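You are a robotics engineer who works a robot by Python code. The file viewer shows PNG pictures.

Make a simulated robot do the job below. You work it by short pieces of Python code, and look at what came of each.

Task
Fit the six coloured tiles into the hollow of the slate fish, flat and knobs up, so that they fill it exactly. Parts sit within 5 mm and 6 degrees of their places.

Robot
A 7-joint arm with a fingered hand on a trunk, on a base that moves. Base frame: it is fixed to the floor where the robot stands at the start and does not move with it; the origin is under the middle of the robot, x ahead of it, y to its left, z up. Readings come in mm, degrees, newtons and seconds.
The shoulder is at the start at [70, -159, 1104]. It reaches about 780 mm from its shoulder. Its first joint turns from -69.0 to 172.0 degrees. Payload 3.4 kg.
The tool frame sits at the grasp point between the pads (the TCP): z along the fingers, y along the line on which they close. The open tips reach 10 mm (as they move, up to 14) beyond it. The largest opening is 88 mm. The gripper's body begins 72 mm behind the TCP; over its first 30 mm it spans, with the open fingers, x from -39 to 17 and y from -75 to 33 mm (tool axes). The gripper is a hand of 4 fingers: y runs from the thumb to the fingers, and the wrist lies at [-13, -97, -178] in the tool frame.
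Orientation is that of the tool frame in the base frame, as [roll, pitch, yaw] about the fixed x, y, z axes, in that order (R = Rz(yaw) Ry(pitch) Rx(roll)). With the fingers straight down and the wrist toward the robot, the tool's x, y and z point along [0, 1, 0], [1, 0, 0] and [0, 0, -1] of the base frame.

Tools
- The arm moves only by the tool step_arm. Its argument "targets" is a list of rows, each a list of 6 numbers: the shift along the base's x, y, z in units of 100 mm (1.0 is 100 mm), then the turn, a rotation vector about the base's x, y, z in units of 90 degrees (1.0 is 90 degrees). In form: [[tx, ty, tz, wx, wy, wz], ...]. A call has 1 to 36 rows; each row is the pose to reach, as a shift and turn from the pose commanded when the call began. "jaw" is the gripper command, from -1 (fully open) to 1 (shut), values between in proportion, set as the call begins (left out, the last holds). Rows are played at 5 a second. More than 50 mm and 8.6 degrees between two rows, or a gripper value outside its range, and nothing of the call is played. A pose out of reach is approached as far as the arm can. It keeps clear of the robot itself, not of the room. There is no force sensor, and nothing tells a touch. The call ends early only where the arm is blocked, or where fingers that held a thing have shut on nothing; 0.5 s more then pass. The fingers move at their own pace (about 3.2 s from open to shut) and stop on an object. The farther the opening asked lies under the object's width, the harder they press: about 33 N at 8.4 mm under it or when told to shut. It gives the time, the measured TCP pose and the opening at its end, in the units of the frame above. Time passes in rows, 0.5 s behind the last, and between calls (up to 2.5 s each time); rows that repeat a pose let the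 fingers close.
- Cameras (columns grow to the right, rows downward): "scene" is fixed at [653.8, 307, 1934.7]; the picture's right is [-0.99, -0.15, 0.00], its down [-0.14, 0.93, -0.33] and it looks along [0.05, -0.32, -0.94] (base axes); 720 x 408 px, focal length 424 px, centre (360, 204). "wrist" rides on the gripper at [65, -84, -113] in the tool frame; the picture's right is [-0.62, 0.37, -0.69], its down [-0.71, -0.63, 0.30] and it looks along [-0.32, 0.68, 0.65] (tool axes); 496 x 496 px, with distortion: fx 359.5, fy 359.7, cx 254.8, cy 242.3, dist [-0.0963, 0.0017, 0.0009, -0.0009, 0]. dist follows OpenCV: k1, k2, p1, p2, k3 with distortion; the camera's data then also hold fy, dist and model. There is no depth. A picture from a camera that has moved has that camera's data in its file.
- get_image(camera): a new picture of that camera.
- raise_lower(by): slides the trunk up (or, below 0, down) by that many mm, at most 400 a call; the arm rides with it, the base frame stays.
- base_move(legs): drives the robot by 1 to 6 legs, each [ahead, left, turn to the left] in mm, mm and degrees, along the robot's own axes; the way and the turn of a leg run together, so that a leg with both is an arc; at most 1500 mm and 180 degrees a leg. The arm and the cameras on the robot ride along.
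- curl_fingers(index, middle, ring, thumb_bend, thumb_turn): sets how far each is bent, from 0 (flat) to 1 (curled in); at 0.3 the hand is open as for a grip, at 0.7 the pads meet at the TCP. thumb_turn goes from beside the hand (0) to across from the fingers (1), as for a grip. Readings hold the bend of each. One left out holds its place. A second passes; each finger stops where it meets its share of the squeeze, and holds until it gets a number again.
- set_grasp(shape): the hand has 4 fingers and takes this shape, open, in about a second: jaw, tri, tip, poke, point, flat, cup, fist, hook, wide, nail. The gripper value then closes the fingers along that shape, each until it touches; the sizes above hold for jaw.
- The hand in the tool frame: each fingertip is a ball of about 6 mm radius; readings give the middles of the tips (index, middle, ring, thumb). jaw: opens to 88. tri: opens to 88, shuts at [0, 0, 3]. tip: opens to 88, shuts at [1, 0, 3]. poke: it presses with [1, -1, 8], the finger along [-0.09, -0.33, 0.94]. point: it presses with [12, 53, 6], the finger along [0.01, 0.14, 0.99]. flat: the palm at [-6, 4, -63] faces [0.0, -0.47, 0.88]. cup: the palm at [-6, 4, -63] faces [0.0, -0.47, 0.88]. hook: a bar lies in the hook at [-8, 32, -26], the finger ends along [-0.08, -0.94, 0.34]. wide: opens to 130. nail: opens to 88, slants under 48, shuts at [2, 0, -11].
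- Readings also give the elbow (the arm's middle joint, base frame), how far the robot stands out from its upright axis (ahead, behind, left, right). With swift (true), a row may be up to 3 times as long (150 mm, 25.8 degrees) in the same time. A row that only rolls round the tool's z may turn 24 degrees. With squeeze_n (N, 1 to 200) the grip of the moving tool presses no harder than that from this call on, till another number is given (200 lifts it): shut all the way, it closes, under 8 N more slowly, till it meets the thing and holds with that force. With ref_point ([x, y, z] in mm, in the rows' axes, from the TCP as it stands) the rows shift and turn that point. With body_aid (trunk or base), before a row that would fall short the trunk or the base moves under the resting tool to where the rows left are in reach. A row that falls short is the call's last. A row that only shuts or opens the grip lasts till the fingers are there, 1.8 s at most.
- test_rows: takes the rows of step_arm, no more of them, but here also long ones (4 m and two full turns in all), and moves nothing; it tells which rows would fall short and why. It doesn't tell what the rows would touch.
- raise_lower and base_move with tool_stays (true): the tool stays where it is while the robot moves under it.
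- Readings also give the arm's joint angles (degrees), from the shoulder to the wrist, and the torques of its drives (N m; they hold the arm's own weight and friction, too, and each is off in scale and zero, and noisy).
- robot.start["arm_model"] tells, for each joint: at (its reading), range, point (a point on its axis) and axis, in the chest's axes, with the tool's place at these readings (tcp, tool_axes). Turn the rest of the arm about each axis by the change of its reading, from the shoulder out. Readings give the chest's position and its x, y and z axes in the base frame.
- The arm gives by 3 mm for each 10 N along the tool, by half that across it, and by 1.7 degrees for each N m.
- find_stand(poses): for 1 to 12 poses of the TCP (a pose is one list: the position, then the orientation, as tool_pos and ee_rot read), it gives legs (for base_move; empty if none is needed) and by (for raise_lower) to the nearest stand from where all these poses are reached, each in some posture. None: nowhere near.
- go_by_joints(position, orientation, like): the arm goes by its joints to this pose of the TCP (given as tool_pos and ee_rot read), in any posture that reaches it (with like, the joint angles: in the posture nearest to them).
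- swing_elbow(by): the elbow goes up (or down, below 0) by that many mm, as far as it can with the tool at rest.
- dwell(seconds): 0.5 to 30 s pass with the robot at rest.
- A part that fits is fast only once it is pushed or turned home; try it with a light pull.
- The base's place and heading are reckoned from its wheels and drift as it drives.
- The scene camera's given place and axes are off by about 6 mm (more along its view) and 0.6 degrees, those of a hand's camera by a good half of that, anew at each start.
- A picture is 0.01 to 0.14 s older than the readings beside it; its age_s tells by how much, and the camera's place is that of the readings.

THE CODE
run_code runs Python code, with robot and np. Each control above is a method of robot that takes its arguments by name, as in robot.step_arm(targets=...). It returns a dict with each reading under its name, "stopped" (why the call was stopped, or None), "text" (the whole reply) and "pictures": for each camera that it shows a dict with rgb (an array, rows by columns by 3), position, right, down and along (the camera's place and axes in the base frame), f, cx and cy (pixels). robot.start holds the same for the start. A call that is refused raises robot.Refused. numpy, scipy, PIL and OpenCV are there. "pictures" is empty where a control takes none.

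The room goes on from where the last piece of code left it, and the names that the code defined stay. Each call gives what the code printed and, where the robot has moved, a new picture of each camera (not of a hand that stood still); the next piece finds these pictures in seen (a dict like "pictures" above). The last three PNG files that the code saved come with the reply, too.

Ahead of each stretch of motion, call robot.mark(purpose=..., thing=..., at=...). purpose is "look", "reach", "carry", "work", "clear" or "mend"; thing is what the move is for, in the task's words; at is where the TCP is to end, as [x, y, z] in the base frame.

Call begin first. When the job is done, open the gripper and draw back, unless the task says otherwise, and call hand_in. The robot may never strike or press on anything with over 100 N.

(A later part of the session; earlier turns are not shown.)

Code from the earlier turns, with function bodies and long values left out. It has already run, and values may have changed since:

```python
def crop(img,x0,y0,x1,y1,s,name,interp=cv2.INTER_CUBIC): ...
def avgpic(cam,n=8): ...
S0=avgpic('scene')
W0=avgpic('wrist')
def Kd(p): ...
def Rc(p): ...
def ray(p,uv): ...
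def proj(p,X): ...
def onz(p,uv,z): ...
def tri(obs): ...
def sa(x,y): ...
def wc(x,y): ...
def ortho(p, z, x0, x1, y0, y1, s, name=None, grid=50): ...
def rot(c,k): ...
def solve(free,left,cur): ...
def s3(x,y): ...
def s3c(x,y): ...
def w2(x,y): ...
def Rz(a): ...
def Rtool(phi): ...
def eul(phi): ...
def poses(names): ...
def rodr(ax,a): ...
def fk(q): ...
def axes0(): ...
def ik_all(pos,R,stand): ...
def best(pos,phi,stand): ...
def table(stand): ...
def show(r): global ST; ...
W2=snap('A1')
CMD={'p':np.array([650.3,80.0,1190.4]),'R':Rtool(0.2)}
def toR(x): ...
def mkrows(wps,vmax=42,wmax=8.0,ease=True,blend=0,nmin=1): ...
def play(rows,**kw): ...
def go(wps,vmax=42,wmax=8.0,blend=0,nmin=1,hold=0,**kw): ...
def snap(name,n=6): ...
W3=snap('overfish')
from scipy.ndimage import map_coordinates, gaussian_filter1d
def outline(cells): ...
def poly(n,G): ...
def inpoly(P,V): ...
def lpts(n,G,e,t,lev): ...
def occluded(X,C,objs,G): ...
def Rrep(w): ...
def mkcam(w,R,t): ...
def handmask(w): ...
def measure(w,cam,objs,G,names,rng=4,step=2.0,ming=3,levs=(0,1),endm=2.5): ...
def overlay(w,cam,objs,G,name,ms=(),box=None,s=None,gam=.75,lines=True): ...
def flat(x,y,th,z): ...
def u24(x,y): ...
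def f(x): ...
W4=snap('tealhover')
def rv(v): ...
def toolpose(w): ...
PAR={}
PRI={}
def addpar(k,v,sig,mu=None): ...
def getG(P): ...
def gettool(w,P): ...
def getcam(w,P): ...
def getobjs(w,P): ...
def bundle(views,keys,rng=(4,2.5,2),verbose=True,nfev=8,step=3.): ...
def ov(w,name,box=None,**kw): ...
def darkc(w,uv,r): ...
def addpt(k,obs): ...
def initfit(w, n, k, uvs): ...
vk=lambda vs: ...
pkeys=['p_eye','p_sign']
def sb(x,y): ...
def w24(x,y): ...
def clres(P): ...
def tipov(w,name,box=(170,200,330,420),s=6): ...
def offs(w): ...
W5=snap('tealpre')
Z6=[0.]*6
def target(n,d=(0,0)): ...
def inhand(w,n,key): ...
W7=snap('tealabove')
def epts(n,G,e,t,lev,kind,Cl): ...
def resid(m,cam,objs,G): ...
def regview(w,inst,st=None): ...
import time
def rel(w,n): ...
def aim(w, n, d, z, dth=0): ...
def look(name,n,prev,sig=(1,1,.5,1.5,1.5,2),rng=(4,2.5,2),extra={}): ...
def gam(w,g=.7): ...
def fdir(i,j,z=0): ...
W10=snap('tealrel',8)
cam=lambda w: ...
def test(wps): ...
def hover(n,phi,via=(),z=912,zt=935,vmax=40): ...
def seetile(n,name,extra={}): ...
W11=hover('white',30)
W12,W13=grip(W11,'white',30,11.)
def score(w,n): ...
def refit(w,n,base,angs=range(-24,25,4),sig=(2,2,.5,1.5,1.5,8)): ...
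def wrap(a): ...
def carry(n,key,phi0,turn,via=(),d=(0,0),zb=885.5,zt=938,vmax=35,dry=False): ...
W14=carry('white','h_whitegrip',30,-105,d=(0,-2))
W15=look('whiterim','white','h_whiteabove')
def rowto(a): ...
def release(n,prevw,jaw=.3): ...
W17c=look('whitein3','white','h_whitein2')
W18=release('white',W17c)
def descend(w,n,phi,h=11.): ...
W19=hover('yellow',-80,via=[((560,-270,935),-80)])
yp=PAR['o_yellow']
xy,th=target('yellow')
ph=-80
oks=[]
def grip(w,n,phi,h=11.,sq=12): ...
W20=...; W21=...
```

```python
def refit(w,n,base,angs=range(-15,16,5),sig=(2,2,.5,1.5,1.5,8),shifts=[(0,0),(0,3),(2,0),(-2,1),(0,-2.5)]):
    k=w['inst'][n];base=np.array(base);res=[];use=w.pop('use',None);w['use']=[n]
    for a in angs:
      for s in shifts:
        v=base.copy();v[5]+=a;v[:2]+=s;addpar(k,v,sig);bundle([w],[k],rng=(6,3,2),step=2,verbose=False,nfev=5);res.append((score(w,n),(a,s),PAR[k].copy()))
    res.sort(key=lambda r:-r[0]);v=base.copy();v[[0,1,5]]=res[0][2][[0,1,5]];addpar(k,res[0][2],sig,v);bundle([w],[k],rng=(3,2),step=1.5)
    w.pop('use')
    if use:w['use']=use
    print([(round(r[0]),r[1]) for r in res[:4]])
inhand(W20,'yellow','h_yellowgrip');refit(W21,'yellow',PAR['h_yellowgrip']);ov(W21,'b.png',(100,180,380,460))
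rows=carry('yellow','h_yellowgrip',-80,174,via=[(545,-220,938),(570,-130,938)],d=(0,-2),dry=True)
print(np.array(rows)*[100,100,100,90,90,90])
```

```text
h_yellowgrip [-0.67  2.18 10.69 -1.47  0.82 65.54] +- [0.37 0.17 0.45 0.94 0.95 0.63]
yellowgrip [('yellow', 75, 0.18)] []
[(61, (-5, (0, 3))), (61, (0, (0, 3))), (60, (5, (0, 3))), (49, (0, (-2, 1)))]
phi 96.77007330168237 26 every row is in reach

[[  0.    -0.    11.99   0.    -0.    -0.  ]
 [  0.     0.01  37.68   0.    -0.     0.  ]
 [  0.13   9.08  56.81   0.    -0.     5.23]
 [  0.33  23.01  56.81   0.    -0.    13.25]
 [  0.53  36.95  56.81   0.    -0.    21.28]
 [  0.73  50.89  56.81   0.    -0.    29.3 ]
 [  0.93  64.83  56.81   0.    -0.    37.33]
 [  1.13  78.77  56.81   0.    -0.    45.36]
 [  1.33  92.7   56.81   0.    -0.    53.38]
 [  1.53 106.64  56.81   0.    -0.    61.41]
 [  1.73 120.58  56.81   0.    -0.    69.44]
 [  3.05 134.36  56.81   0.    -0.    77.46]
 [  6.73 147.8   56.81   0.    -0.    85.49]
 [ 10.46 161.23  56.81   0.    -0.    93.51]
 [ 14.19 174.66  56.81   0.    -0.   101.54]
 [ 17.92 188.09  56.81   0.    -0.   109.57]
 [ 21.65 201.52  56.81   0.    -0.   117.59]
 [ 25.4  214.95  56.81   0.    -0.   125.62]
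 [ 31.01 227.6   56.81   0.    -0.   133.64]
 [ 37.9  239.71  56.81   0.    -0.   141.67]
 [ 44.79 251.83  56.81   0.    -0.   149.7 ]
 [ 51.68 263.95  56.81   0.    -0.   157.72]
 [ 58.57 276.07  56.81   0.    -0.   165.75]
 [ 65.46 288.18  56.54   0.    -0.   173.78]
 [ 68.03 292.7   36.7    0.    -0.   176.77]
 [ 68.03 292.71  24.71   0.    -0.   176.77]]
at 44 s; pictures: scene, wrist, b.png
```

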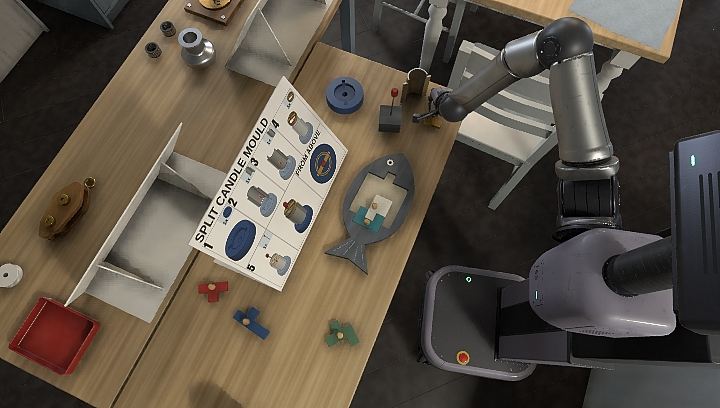

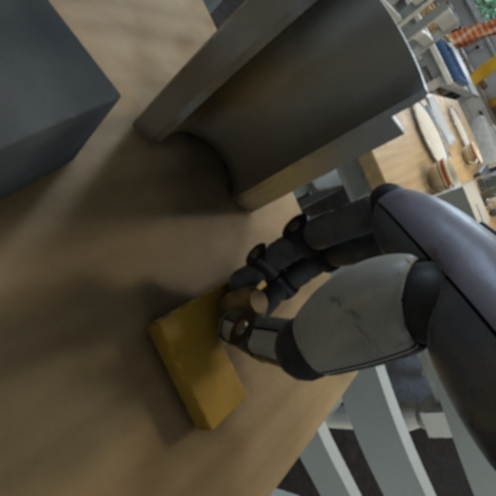

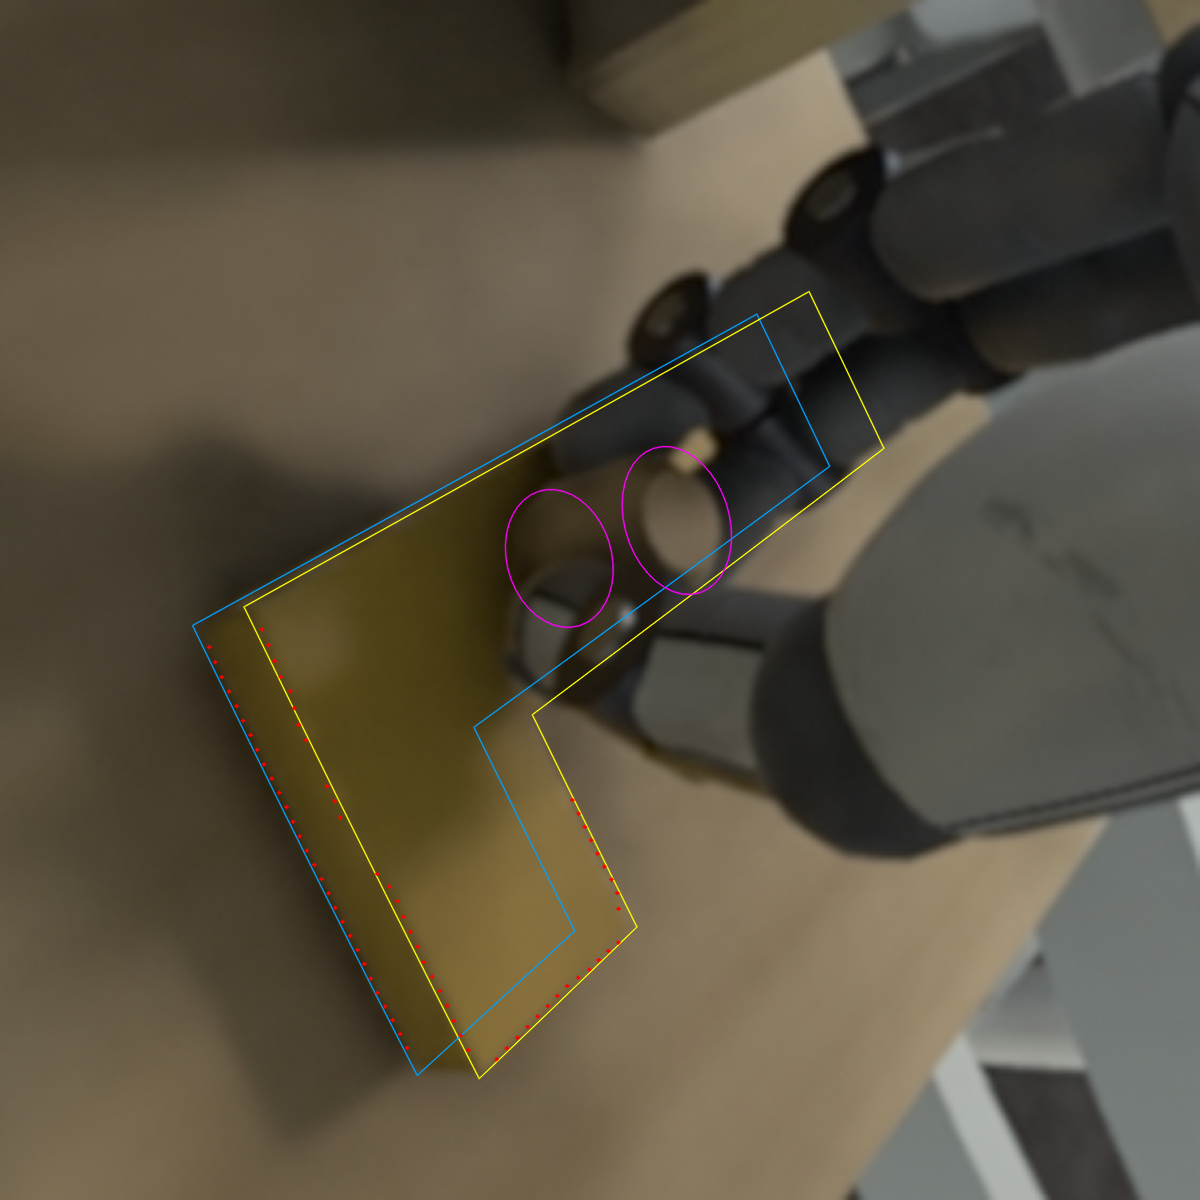

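```python
_measure=measure
def measure(w,cam,objs,G,names,rng=4,step=2.0,ming=2.,levs=(0,1),endm=2.5):
    out=_measure(w,cam,objs,G,names,rng,step,ming,levs,endm)
    if 'tips' not in w: return out
    img=w['rgbf'];hm=handmask(w);H,W=hm.shape
    for m in out:
        n=m['n']
        if n in('fish','white'):continue
        R,t=objs[n];V=poly(n,G);Cl=(cam['position']-t)@R;es=[];ts=[]
        for e in range(len(V)):
            a,b=V[e],V[(e+1)%len(V)];L=np.linalg.norm(b-a);nr=np.array([b[1]-a[1],a[0]-b[0]])/L
            if (Cl[:2]-a)@nr>0: tt=np.arange(endm,L-endm+.01,step)/L;es+=[e]*len(tt);ts+=list(tt)
        if not es:continue
        e=np.array(es);tt=np.array(ts);lev=np.ones(len(e),int)
        X=lpts(n,G,e,tt,lev)@R.T+t;Xc=(X-cam['position'])@Rc(cam);uv=proj(cam,X);tg=proj(cam,lpts(n,G,e,tt+.01,lev)@R.T+t)-uv;tg/=np.linalg.norm(tg,axis=1,keepdims=True);nn=np.c_[tg[:,1],-tg[:,0]]
        ww=((proj(cam,lpts(n,G,e,tt,0*lev)@R.T+t)-uv)*nn).sum(1);nn=nn*np.sign(ww)[:,None]
        ok=(np.abs(ww)<=3)&(Xc[:,2]>30)&(np.hypot(Xc[:,0],Xc[:,1])<1.3*Xc[:,2])&(uv.min(1)>10)&(uv.max(1)<W-11)
        if not ok.any():continue
        ok[ok]&=hm[uv[ok,1].astype(int),uv[ok,0].astype(int)]==0
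        if not ok.any():continue
        ok[ok]&=~occluded(X[ok],cam['position'],objs,G)
        if not ok.any():continue
        e,tt,lev,uv,nn,tg=[a[ok] for a in(e,tt,lev,uv,nn,tg)]
        s=np.arange(-rng-2,rng+5.01,.25);prof=0
        for o in(-1.5,0,1.5):
            P=uv[:,None]+nn[:,None]*s[None,:,None]+tg[:,None]*o
            prof=prof+np.stack([map_coordinates(img[...,c],[P[...,1],P[...,0]],order=1,mode='nearest') for c in range(3)],-1)/3
        c=prof[:,-6:].mean(1);c/=np.linalg.norm(c,axis=1,keepdims=True);prof=prof-(prof*c[:,None]).sum(2,keepdims=True)*c[:,None]
        g=np.linalg.norm(gaussian_filter1d(prof,4,axis=1,order=1),axis=2)*4;gg=np.where(np.abs(s)<=rng,g,0);i=gg.argmax(1);ok=(gg.max(1)>1.5)&(np.abs(s[i])<rng-.1)
        for k,v in dict(e=e,t=tt,lev=lev,kind=lev,uv=uv+nn*s[i][:,None],nn=nn,g=gg.max(1)).items():m[k]=np.concatenate([m[k],v[ok]])
    return out
bundle([W21],['h_yellowgrip'],rng=(3,2),step=1.5)
addpar('f_white',PAR['f_white'],[.5,.5,1])
W22=carry('yellow','h_yellowgrip',-80,174,via=[(545,-220,938),(570,-130,938)],d=(0,-2))
ov(W22,'a.png',(60,110,440,490));crop(gam(W22),60,110,440,490,3.1,'b.png')
```

```text
h_yellowgrip [-1.49  2.3  11.27  0.03 -0.61 66.51] +- [0.17 0.14 0.4  0.67 0.76 0.38]
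yellowgrip [('yellow', 93, 0.24)] []
phi 95.79798503016815 26 every row is in reach

t 49.8 stop None pos [608.9, -56.6, 908.8] rot [-179.9, 0.0, -174.2] w 6.6
  q [131.8, 15.3, -12.2, 103.8, -137.7, 52.2, 30.7] tq [10.86, -1.42, -0.41, -2.77, 0.27, 0.24, 0.16] base [197.1, 136.1, 0.0] chest [195.4, 134.4, 1178.2]
  tips [[7.9, 8.8, 2.1], [-7.0, 8.8, 2.8], [-22.7, -4.2, -55.0], [-0.1, -9.8, 3.3]] [0.67, 0.67, 1.0, 0.67, 1.0]
  cmd [610.31 -57.82 906.47] meas-cmd [-1.41  1.22  2.33] [-0.1  -0.01  0.  ] rows 26 elbow [481.3, -101.8, 1339.3]
h_yellowabove [-0.1   1.9  11.06 -0.    0.12 69.38] +- [0.13 0.13 0.39 0.5  0.69 0.25]
yellowabove [('yellow', 126, 0.2)] []
[(103, (0, (0, -2.5))), (103, (4, (0, -2.5))), (103, (4, (2, 0))), (103, (8, (2, 0)))]
v_yellowabove [-0.67 -0.42 -1.06 -0.02  0.02 -0.03] +- [0.11 0.11 0.27 0.09 0.1  0.05]
h_yellowabove [-0.1   1.9  11.06 -0.    0.12 69.38] +- [0.13 0.13 0.39 0.5  0.69 0.25]
f_teal [-0.34  0.48 -0.12] +- [0.28 0.36 0.42]
f_white [-0.05  1.64 -0.04] +- [0.23 0.18 0.52]
yellowabove [('yellow', 126, 0.2), ('fish', 150, 0.1), ('teal', 9, 0.1), ('white', 37, 0.17)] []
yellow bottom offset in fish frame [-2.65 -4.34  8.45] rot [-0.17 -0.03  2.88]
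at 50 s; pictures: scene, wrist, a.png, b.png
```

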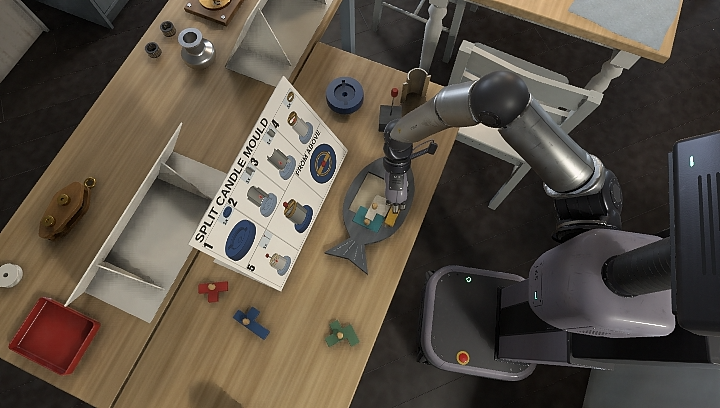

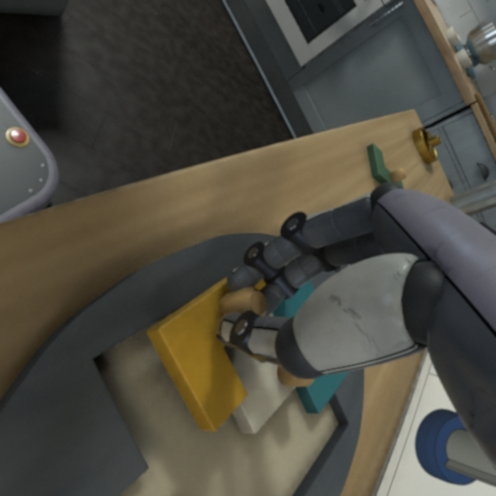

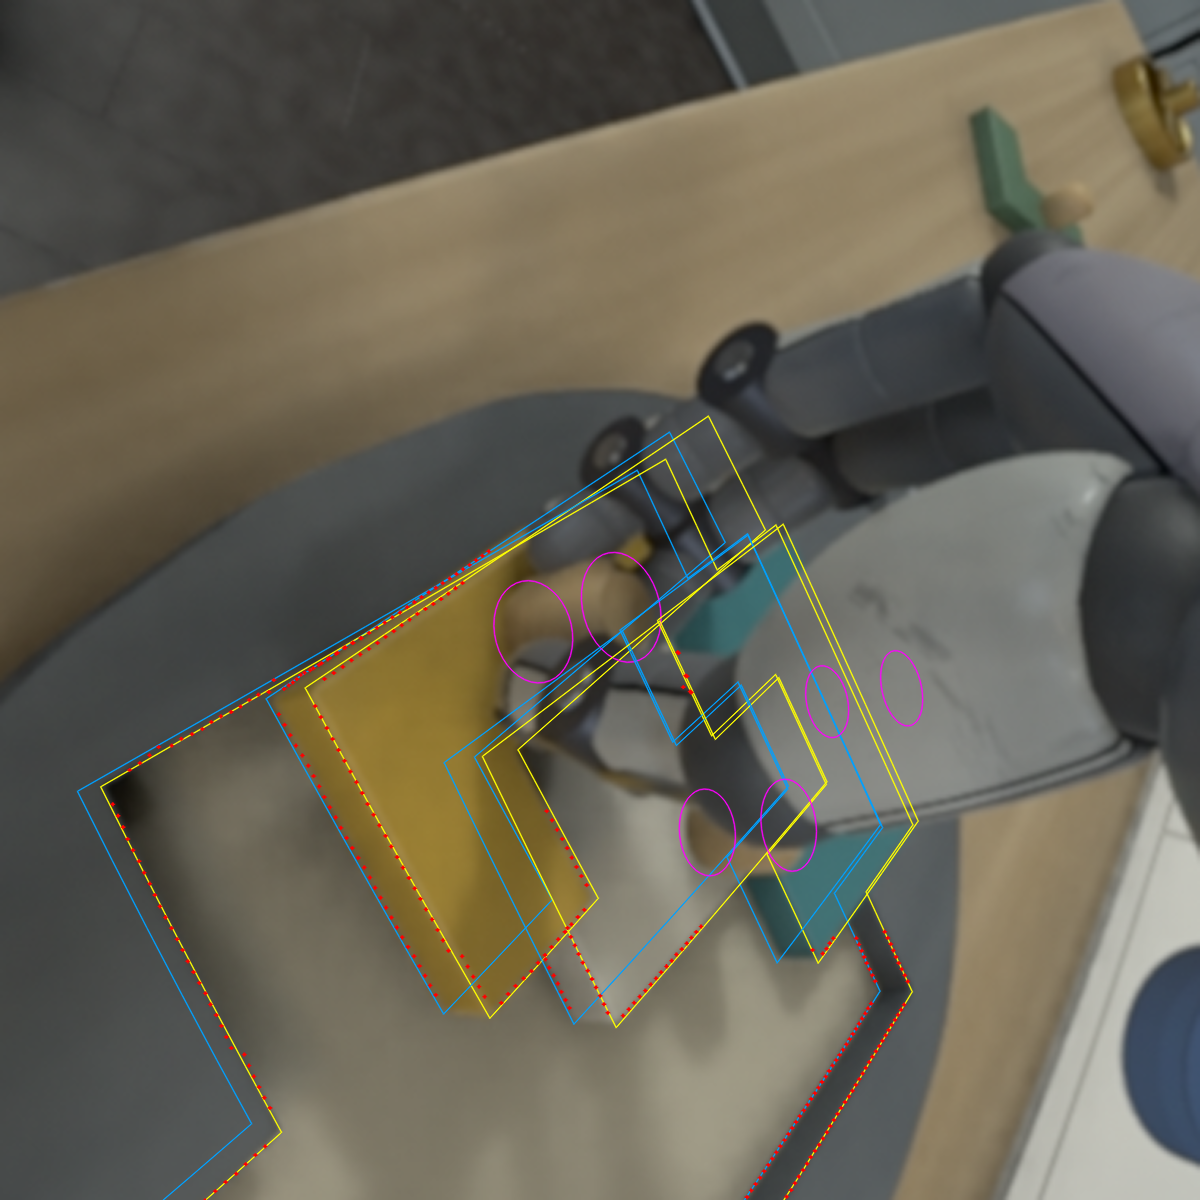

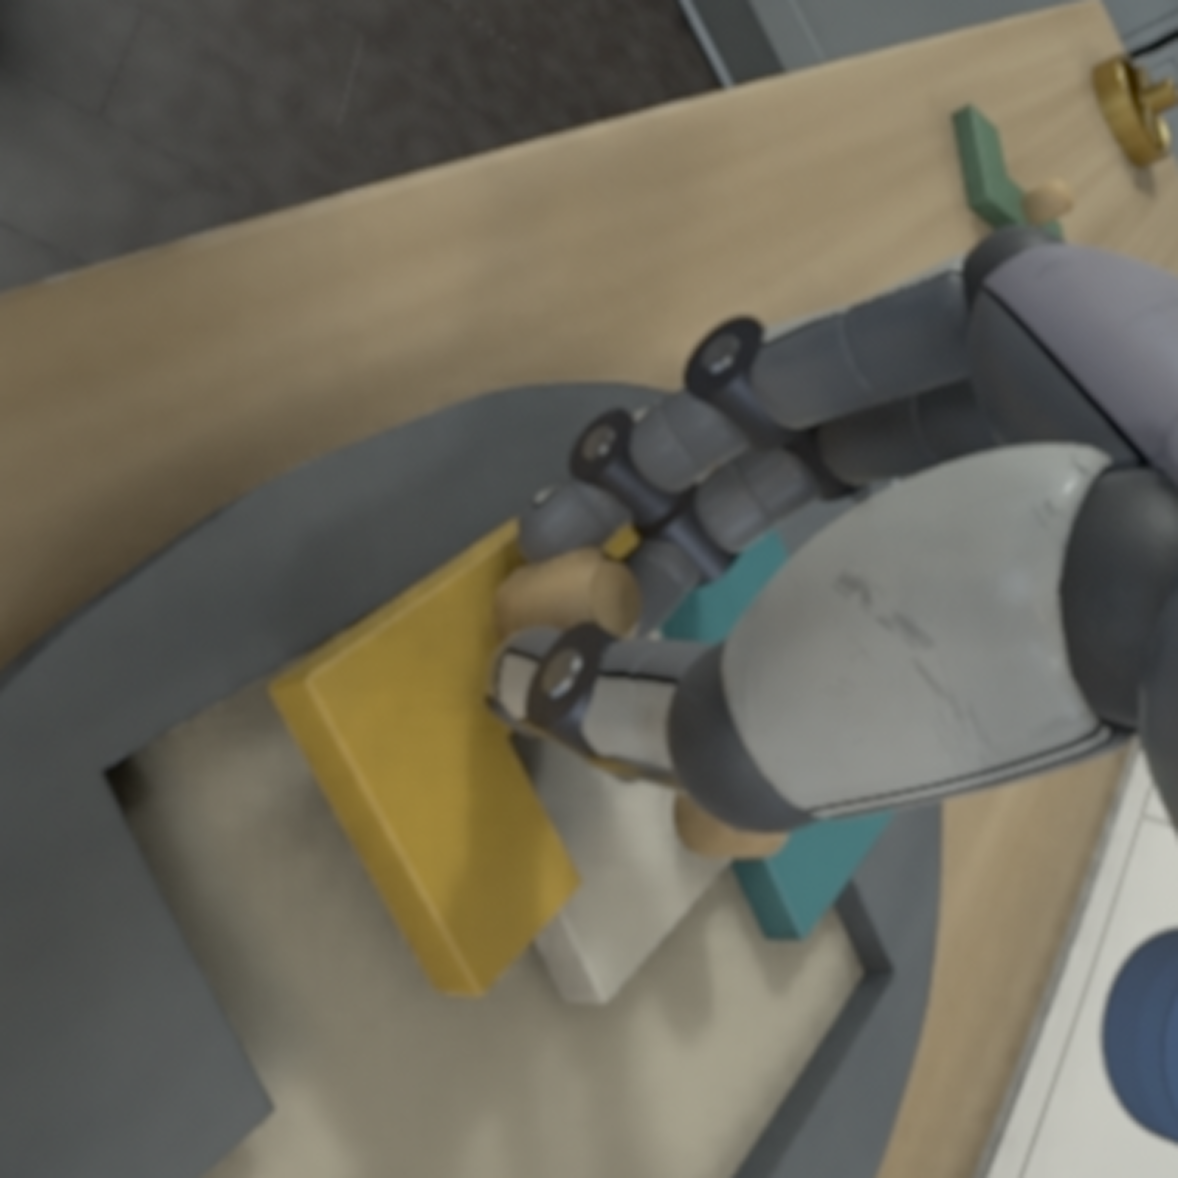

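```python
W11['inst']={'white':'o_white','green':'o_green','blue':'o_blue'};W12['inst']=dict(W11['inst']);W19['inst']={'yellow':'o_yellow'};W20['inst']={'yellow':'o_yellow'}
VS=[S0,W0,W2,W3,W4,W5,W7,W10,W11,W12,W14,W15,W18,W19,W20,W22]
PRI['f_teal']=(PAR['f_teal'],np.array([1,1,1.]));PRI['f_white']=(PAR['f_white'],np.array([1,1,1.]))
for w in(W11,W12,W19,W20):bundle([w],vk([w]),rng=(5,3),verbose=False)
keys=sorted({k for w in VS for k in w['inst'].values()})
t0=time.time()
bundle(VS,['he','sc','st0','G']+keys+vk(VS)+pkeys,rng=(3,2.5,2),step=2.)
print(time.time()-t0);rel(W22,'yellow')
```

```text
he [ 1.36  0.38  0.75  0.07 -0.06  0.18] +- [0.35 0.36 0.43 0.05 0.05 0.1 ]
sc [-2.87  2.82  0.07  0.28  0.16 -0.03] +- [5.28 4.28 2.63 0.23 0.28 0.12]
st0 [0.43 0.62 0.03] +- [1.17 1.42 0.14]
G [ 23.98   0.3    0.19   9.64   8.05 870.8  878.32   0.02] +- [0.02 0.03 0.04 0.08 0.05 0.49 0.49 0.05]
f_teal [-0.58  0.17 -0.03] +- [0.05 0.07 0.08]
f_white [-0.19  1.77  0.45] +- [0.1  0.2  0.26]
h_teal [ 1.18 -0.66 10.66 -0.6   3.19 21.31] +- [0.38 0.34 0.46 0.4  0.43 0.25]
h_whiteabove [  1.97  -0.77  11.09  -0.91   3.65 -39.33] +- [0.38 0.36 0.39 0.47 0.67 0.25]
h_whiterim [  2.35  -1.16  10.89  -0.64   4.02 -37.07] +- [0.39 0.36 0.39 0.55 0.66 0.27]
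h_yellowabove [ 0.04  1.65 11.09  0.23 -0.02 69.4 ] +- [0.36 0.35 0.42 0.56 0.75 0.3 ]
o_blue [930.12 290.29 -24.2 ] +- [0.81 0.77 0.19]
o_fish [657.9  -66.43 -17.81] +- [0.36 0.36 0.1 ]
o_green [702.4  287.91  36.08] +- [0.69 0.54 0.2 ]
o_red [1034.16  223.16   15.13] +- [1.57 1.39 2.07]
o_teal [ 568.51 -253.5   -20.45] +- [0.6  0.66 1.08]
o_teal2 [ 540.03 -201.33  -17.15] +- [0.46 0.41 0.15]
o_white [765.94 176.53 -14.18] +- [0.55 0.51 0.15]
o_yellow [ 542.   -348.86  -11.8 ] +- [0.6  0.53 0.16]
v_start [0.03 0.04 0.69 0.05 0.04 0.  ] +- [0.97 0.97 0.7  0.1  0.09 0.11]
v_A1 [-0.11 -0.58 -0.02  0.05 -0.06 -0.08] +- [0.57 0.53 0.48 0.08 0.09 0.05]
v_overfish [-0.61 -0.28  1.45  0.05  0.29 -0.07] +- [0.44 0.45 0.39 0.08 0.08 0.06]
v_tealhover [-1.22 -1.26 -0.17  0.03 -0.05 -0.04] +- [0.43 0.41 0.39 0.11 0.11 0.09]
v_tealpre [-0.66 -0.41 -0.35  0.02  0.04 -0.11] +- [0.39 0.37 0.35 0.11 0.1  0.08]
v_tealabove [ 0.46  0.7  -0.09 -0.12  0.02  0.15] +- [0.35 0.35 0.37 0.07 0.08 0.06]
v_tealrel [-0.09  0.91  0.24 -0.05  0.09  0.04] +- [0.35 0.35 0.35 0.08 0.08 0.07]
v_whitehover [ 0.52 -0.28 -0.2   0.09 -0.12  0.04] +- [0.52 0.48 0.35 0.08 0.07 0.07]
v_whitepre [ 0.    0.76 -0.18  0.03 -0.11  0.07] +- [0.52 0.48 0.35 0.07 0.06 0.07]
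v_whiteabove [ 0.62  0.69 -0.07  0.04  0.08  0.01] +- [0.38 0.37 0.29 0.07 0.09 0.05]
v_whiterim [ 1.07  1.11  0.06 -0.01  0.08  0.01] +- [0.36 0.35 0.29 0.08 0.09 0.06]
v_whiterel [ 0.04 -0.5  -0.45 -0.07 -0.02  0.05] +- [0.38 0.37 0.29 0.07 0.08 0.05]
v_yellowhover [ 0.18 -0.97 -0.13 -0.01  0.01  0.02] +- [0.53 0.5  0.49 0.12 0.12 0.1 ]
v_yellowpre [ 0.64  0.12  0.08 -0.03 -0.02 -0.06] +- [0.52 0.5  0.41 0.12 0.12 0.1 ]
v_yellowabove [-0.77 -0.11 -0.85 -0.08  0.06 -0.05] +- [0.57 0.56 0.39 0.1  0.1  0.07]
S0 [('red', 24, 0.11), ('blue', 33, 0.06), ('white', 27, 0.08), ('green', 41, 0.18), ('teal', 60, 0.08), ('yellow', 56, 0.13), ('fish', 66, 0.11)] [('p_eye', [0.0, -0.3]), ('p_sign', [-0.4, -0.3])]
start [('fish', 232, 0.08), ('white', 123, 0.14), ('green', 27, 0.2)] [('p_eye', [0.3, 0.3]), ('p_sign', [-0.1, 0.4])]
A1 [('fish', 165, 0.12), ('white', 77, 0.09), ('blue', 173, 0.16)] []
overfish [('fish', 384, 0.14), ('white', 84, 0.11), ('teal', 23, 0.11)] [('p_eye', [0.6, 0.7]), ('p_sign', [-0.5, 0.3])]
tealhover [('teal', 126, 0.26), ('yellow', 36, 0.43)] [('p_eye', [-0.2, 0.2]), ('p_sign', [0.1, -0.3])]
tealpre [('teal', 106, 0.17), ('fish', 60, 0.38)] [('p_eye', [-0.5, -0.3])]
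tealabove [('teal', 117, 0.16), ('fish', 132, 0.22), ('yellow', 107, 0.15)] []
tealrel [('fish', 168, 0.27), ('teal', 69, 0.15)] []
whitehover [('white', 108, 0.13), ('green', 64, 0.22), ('blue', 169, 0.14)] []
whitepre [('white', 65, 0.12), ('green', 77, 0.17), ('blue', 168, 0.13)] []
whiteabove [('white', 72, 0.17), ('fish', 273, 0.21), ('teal', 118, 0.15)] []
whiterim [('white', 64, 0.19), ('fish', 263, 0.19), ('teal', 110, 0.19)] []
whiterel [('fish', 250, 0.2), ('teal', 102, 0.13), ('white', 14, 0.93)] []
yellowhover [('yellow', 116, 0.1)] []
yellowpre [('yellow', 111, 0.11)] []
yellowabove [('yellow', 96, 0.15), ('fish', 114, 0.21), ('teal', 7, 0.29), ('white', 29, 0.17)] []
9.40433120727539
yellow bottom offset in fish frame [-2.52 -4.16  8.17] rot [-0.19  0.27  3.01]
at 50 s; pictures: none, as the robot has not moved
```

```python
addpar('f_teal',PAR['f_teal'],[.3,.3,.3]);addpar('f_white',[-.3,1.,0],[.4,.4,.7])
r=go([aim(W22,'yellow',(-.4,-2.),3.0)],nmin=2,wmax=5)
W23=look('yellowrim','yellow','h_yellowabove')
ov(W23,'a.png',(60,190,380,496));crop(gam(W23),60,190,380,496,3.7,'b.png')
```

```text
t 50.6 stop None pos [610.7, -55.3, 902.2] rot [179.9, 0.5, -177.2] w 6.6
  q [131.5, 16.2, -11.9, 104.7, -135.5, 50.0, 30.7] tq [10.89, -1.62, -0.31, -3.34, 0.29, 0.32, 0.2] base [197.1, 136.1, 0.0] chest [195.4, 134.2, 1178.2]
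  tips [[7.9, 8.8, 2.1], [-7.0, 8.8, 2.8], [-22.7, -4.2, -55.0], [-0.1, -9.8, 3.3]] [0.67, 0.67, 1.0, 0.67, 1.0]
  cmd [612.79 -56.45 901.3 ] meas-cmd [-2.09  1.15  0.9 ] [ 0.03 -0.17  0.01] rows 2 elbow [485.1, -103.7, 1335.3]
v_yellowrim [-0.77 -0.08  0.05 -0.07  0.04 -0.06] +- [0.09 0.1  0.27 0.1  0.1  0.06]
h_yellowrim [ 0.06  1.53 10.84  0.15 -0.29 69.28] +- [0.13 0.13 0.37 0.47 0.57 0.25]
f_teal [-0.58  0.25 -0.07] +- [0.3  0.29 0.3 ]
f_white [-0.05  1.73  0.11] +- [0.23 0.16 0.49]
yellowrim [('yellow', 127, 0.14), ('fish', 159, 0.19), ('teal', 4, 0.52), ('white', 35, 0.11)] []
yellow bottom offset in fish frame [-1.07 -2.5   3.24] rot [ 0.42 -0.05 -0.15]
at 51 s; pictures: scene, wrist, a.png, b.png
```

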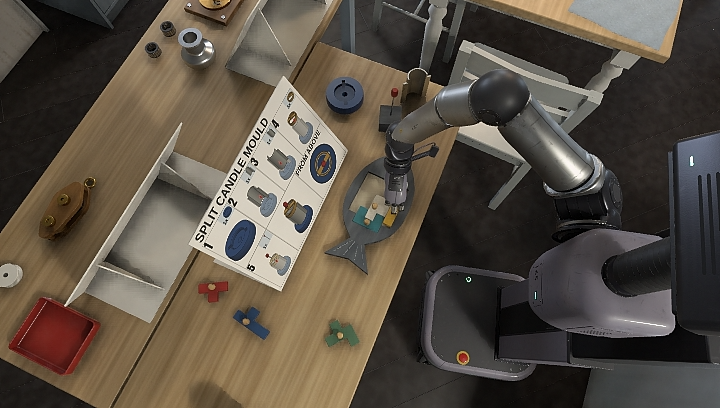

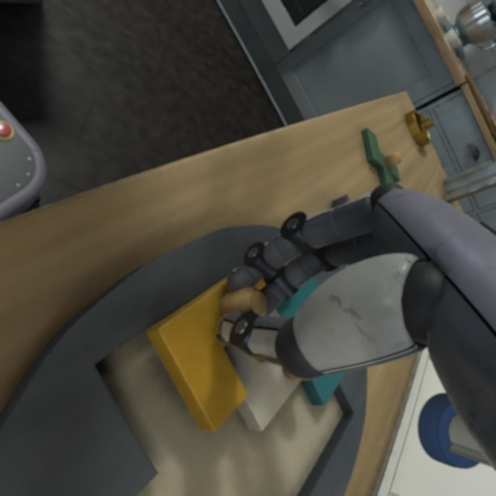

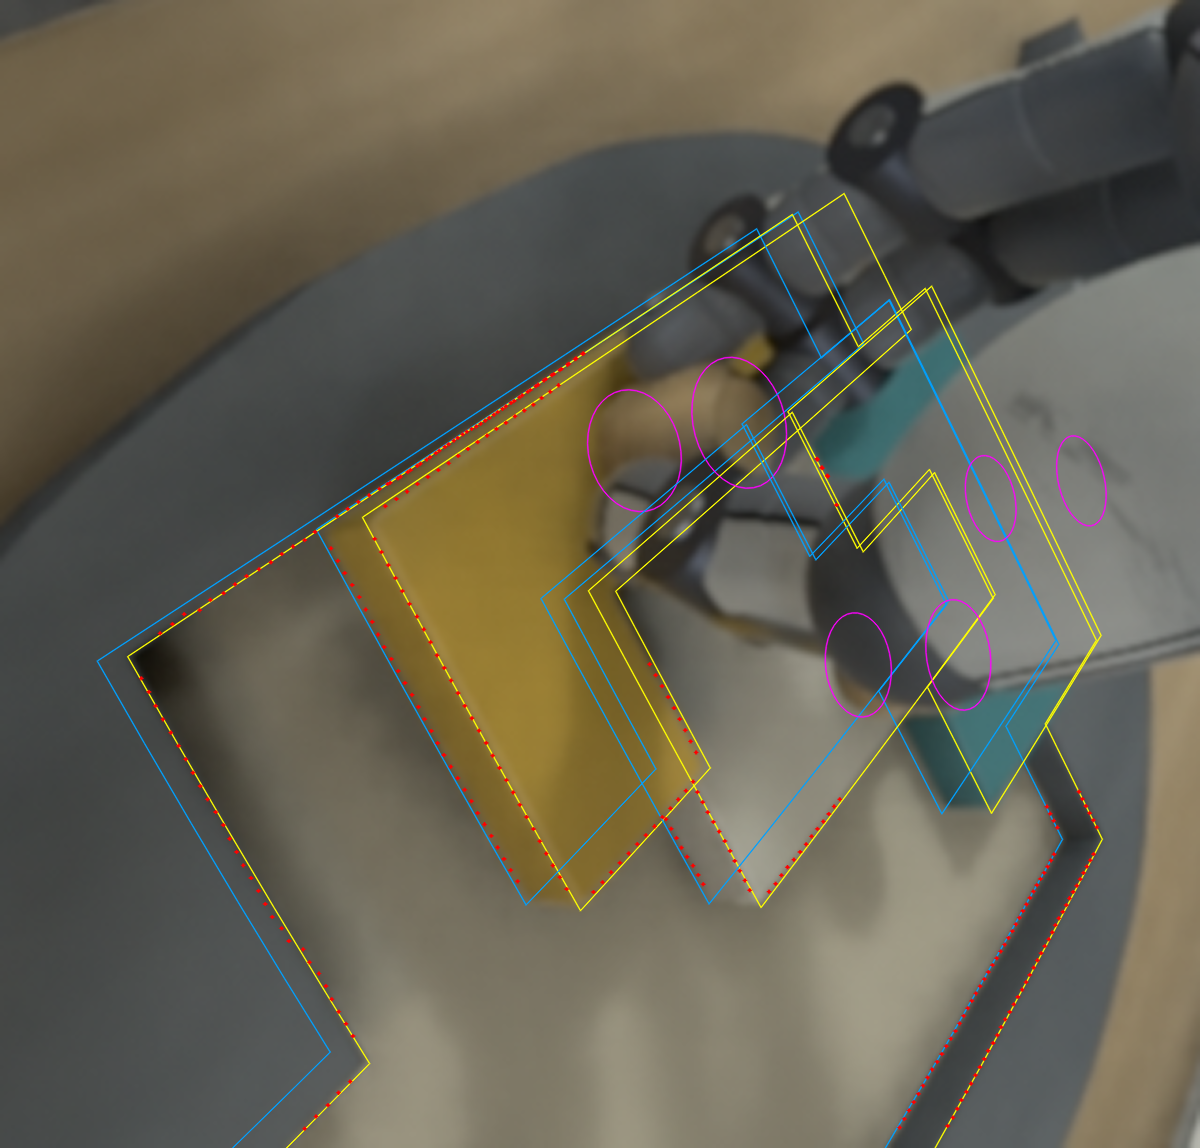

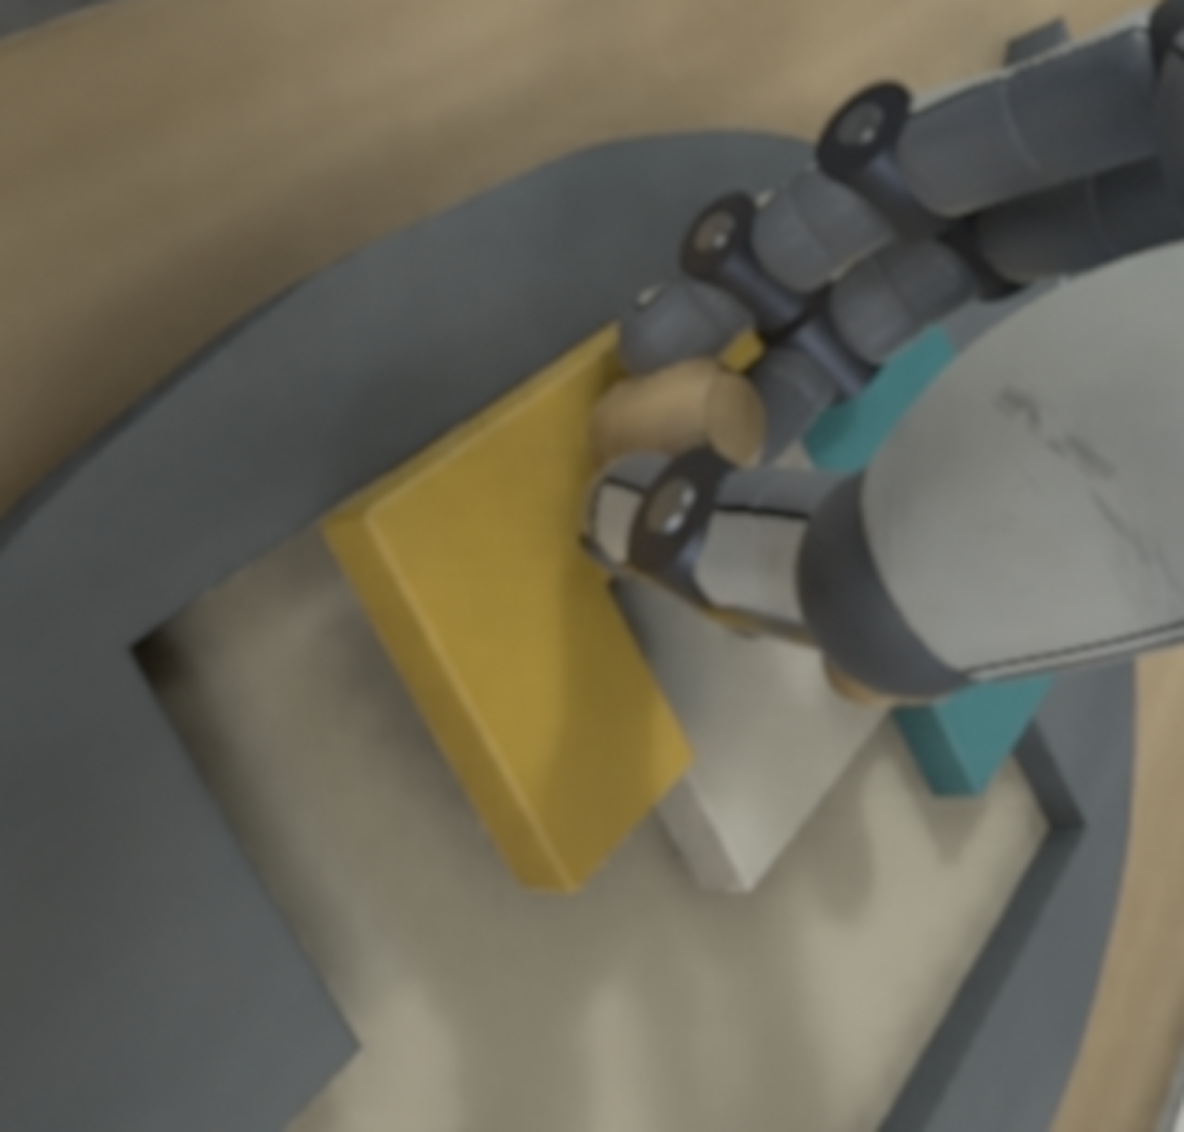

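```python
r=play([rowto(aim(W23,'yellow',d,z)) for d,z in[((-.7,-2.3),1.0),((.2,-2.3),.3),((.1,-2.3),-1.),((0,-2.3),-2.5)]])
W24=look('yellowent','yellow','h_yellowrim')
ov(W24,'a.png',(60,190,380,496));crop(gam(W24),60,190,380,496,3.7,'b.png')
```

```text
t 52.0 stop None pos [612.4, -55.2, 897.1] rot [-179.5, -0.1, -177.2] w 6.6
  q [130.2, 15.7, -11.6, 103.7, -135.3, 49.8, 31.0] tq [10.28, -1.42, -0.27, -3.4, 0.22, 0.36, 0.21] base [197.1, 136.1, 0.0] chest [195.5, 134.4, 1178.2]
  tips [[7.9, 8.8, 2.1], [-7.0, 8.8, 2.8], [-22.7, -4.2, -55.0], [-0.1, -9.8, 3.3]] [0.67, 0.67, 1.0, 0.67, 1.0]
  cmd [613.94 -56.45 895.57] meas-cmd [-1.54  1.25  1.53] [-0.21  0.22 -0.14] rows 4 elbow [486.6, -100.7, 1330.2]
v_yellowent [-1.28 -0.26  0.45 -0.09 -0.01 -0.11] +- [0.09 0.11 0.28 0.1  0.1  0.07]
h_yellowent [ 0.05  1.53 10.65  0.07 -0.75 69.3 ] +- [0.13 0.13 0.38 0.5  0.6  0.29]
f_teal [-0.58  0.26 -0.07] +- [0.3  0.29 0.3 ]
f_white [-0.11  1.83 -0.22] +- [0.24 0.15 0.45]
yellowent [('yellow', 119, 0.12), ('fish', 163, 0.21), ('teal', 4, 0.5), ('white', 46, 0.15)] []
yellow bottom offset in fish frame [-0.22 -2.   -1.97] rot [ 0.17  0.19 -0.19]
at 52 s; pictures: scene, wrist, a.png, b.png
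```

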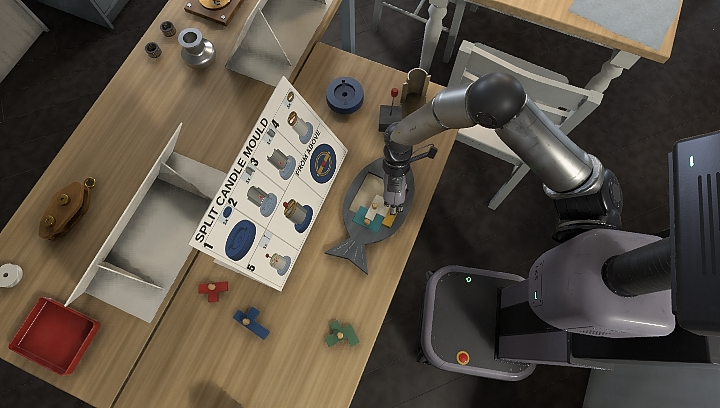

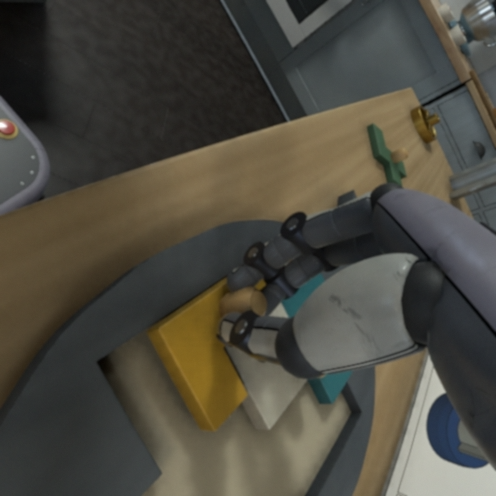

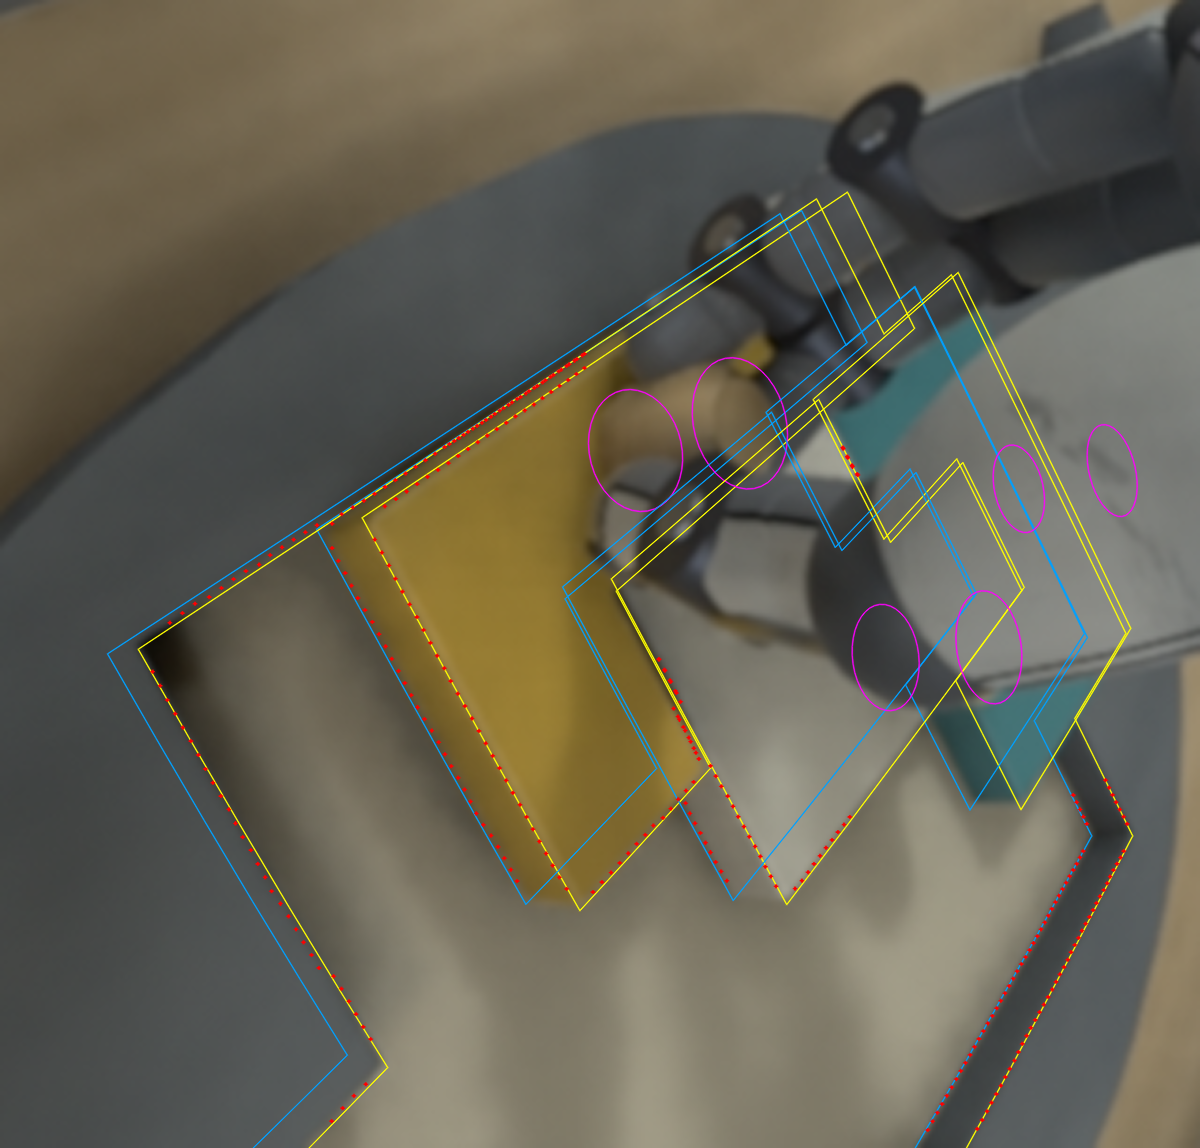

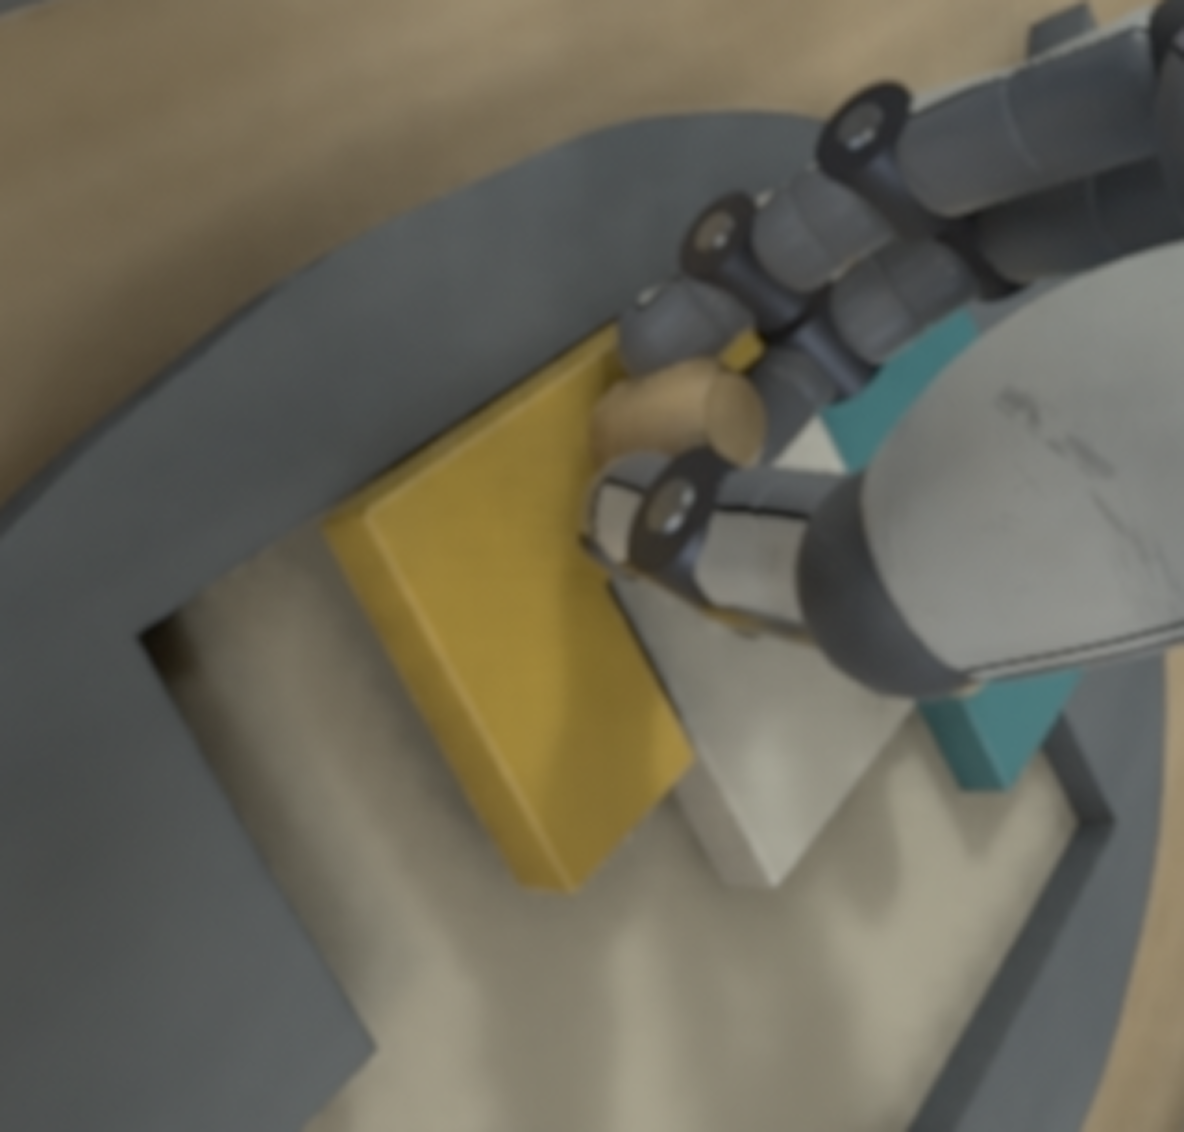

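```python
r=play([rowto(aim(W24,'yellow',d,z)) for d,z in[((-.3,-1.8),-4.5),((-.3,-.8),-6.8),((-.4,.7),-7.4),((-.4,1.6),-8.)]])
W25=look('yellowin','yellow','h_yellowent')
b,a=rel(W25,'yellow')
if b[2]<-7.0 and np.abs(a).max()<2.2:
    W26=release('yellow',W25);ov(W26,'b.png',(60,190,380,496))
ov(W25,'a.png',(60,190,380,496))
```

```text
t 52.9 stop None pos [613.9, -52.8, 890.8] rot [-179.5, -0.1, -177.2] w 6.6
  q [129.2, 15.7, -11.0, 103.5, -134.8, 49.1, 30.6] tq [10.01, -2.33, 0.46, -2.95, 0.4, 0.31, 0.26] base [197.1, 136.1, 0.0] chest [195.4, 134.3, 1178.3]
  tips [[6.7, 9.5, 3.6], [-7.0, 8.8, 2.8], [-22.7, -4.2, -55.0], [-0.1, -9.8, 3.3]] [0.66, 0.68, 1.0, 0.67, 1.0]
  cmd [614.83 -52.89 889.54] meas-cmd [-0.93  0.09  1.26] [ 0.01  0.34 -0.33] rows 4 elbow [490.8, -100.8, 1324.0]
v_yellowin [-1.24  0.18  0.65 -0.04 -0.04 -0.03] +- [0.12 0.1  0.28 0.1  0.1  0.06]
h_yellowin [-0.28  1.52 10.45 -1.18 -1.28 67.95] +- [0.28 0.16 0.42 0.68 0.62 0.39]
f_teal [-0.44  0.25  0.01] +- [0.29 0.28 0.29]
f_white [-0.06  1.67  0.02] +- [0.23 0.14 0.42]
yellowin [('yellow', 94, 0.11), ('fish', 155, 0.25), ('teal', 7, 0.37), ('white', 48, 0.18)] []
yellow bottom offset in fish frame [ 0.25  1.25 -7.84] rot [ 1.2  -0.79 -1.49]
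yellow bottom offset in fish frame [ 0.25  1.25 -7.84] rot [ 1.2  -0.79 -1.49]
t 54.4 stop None pos [615.3, -50.2, 888.9] rot [-179.5, -0.1, -177.3] w 32.0
  q [129.1, 15.6, -10.8, 103.4, -134.7, 49.1, 30.7] tq [10.83, -1.63, -0.28, -2.93, 0.19, 0.3, 0.2] base [197.1, 136.1, 0.0] chest [195.5, 134.4, 1178.2]
  tips [[7.1, 21.5, 2.7], [-6.7, 20.9, 3.0], [-20.7, -6.0, -46.8], [-0.6, -21.8, 1.5]] [0.56, 0.57, 0.96, 0.55, 1.0]
  cmd [614.83 -52.89 889.54] meas-cmd [ 0.47  2.69 -0.64] [ 0.01  0.34 -0.43] rows 1 elbow [492.9, -100.1, 1325.0]
yellow bottom offset in fish frame [ 0.25  1.25 -7.84] rot [ 1.2  -0.79 -1.49]
v_yellowrel [-1.78 -0.3   0.52 -0.05 -0.14  0.01] +- [0.12 0.09 0.24 0.1  0.09 0.06]
f_teal [-0.33  0.33  0.05] +- [0.26 0.27 0.28]
f_white [ 0.    1.79 -0.21] +- [0.2  0.14 0.39]
f_yellow [-0.01  1.03 -0.95] +- [0.12 0.1  0.18]
yellowrel [('fish', 161, 0.29), ('teal', 14, 0.35), ('white', 45, 0.22), ('yellow', 111, 0.19)] []
at 54 s; pictures: scene, wrist, b.png, a.png
```

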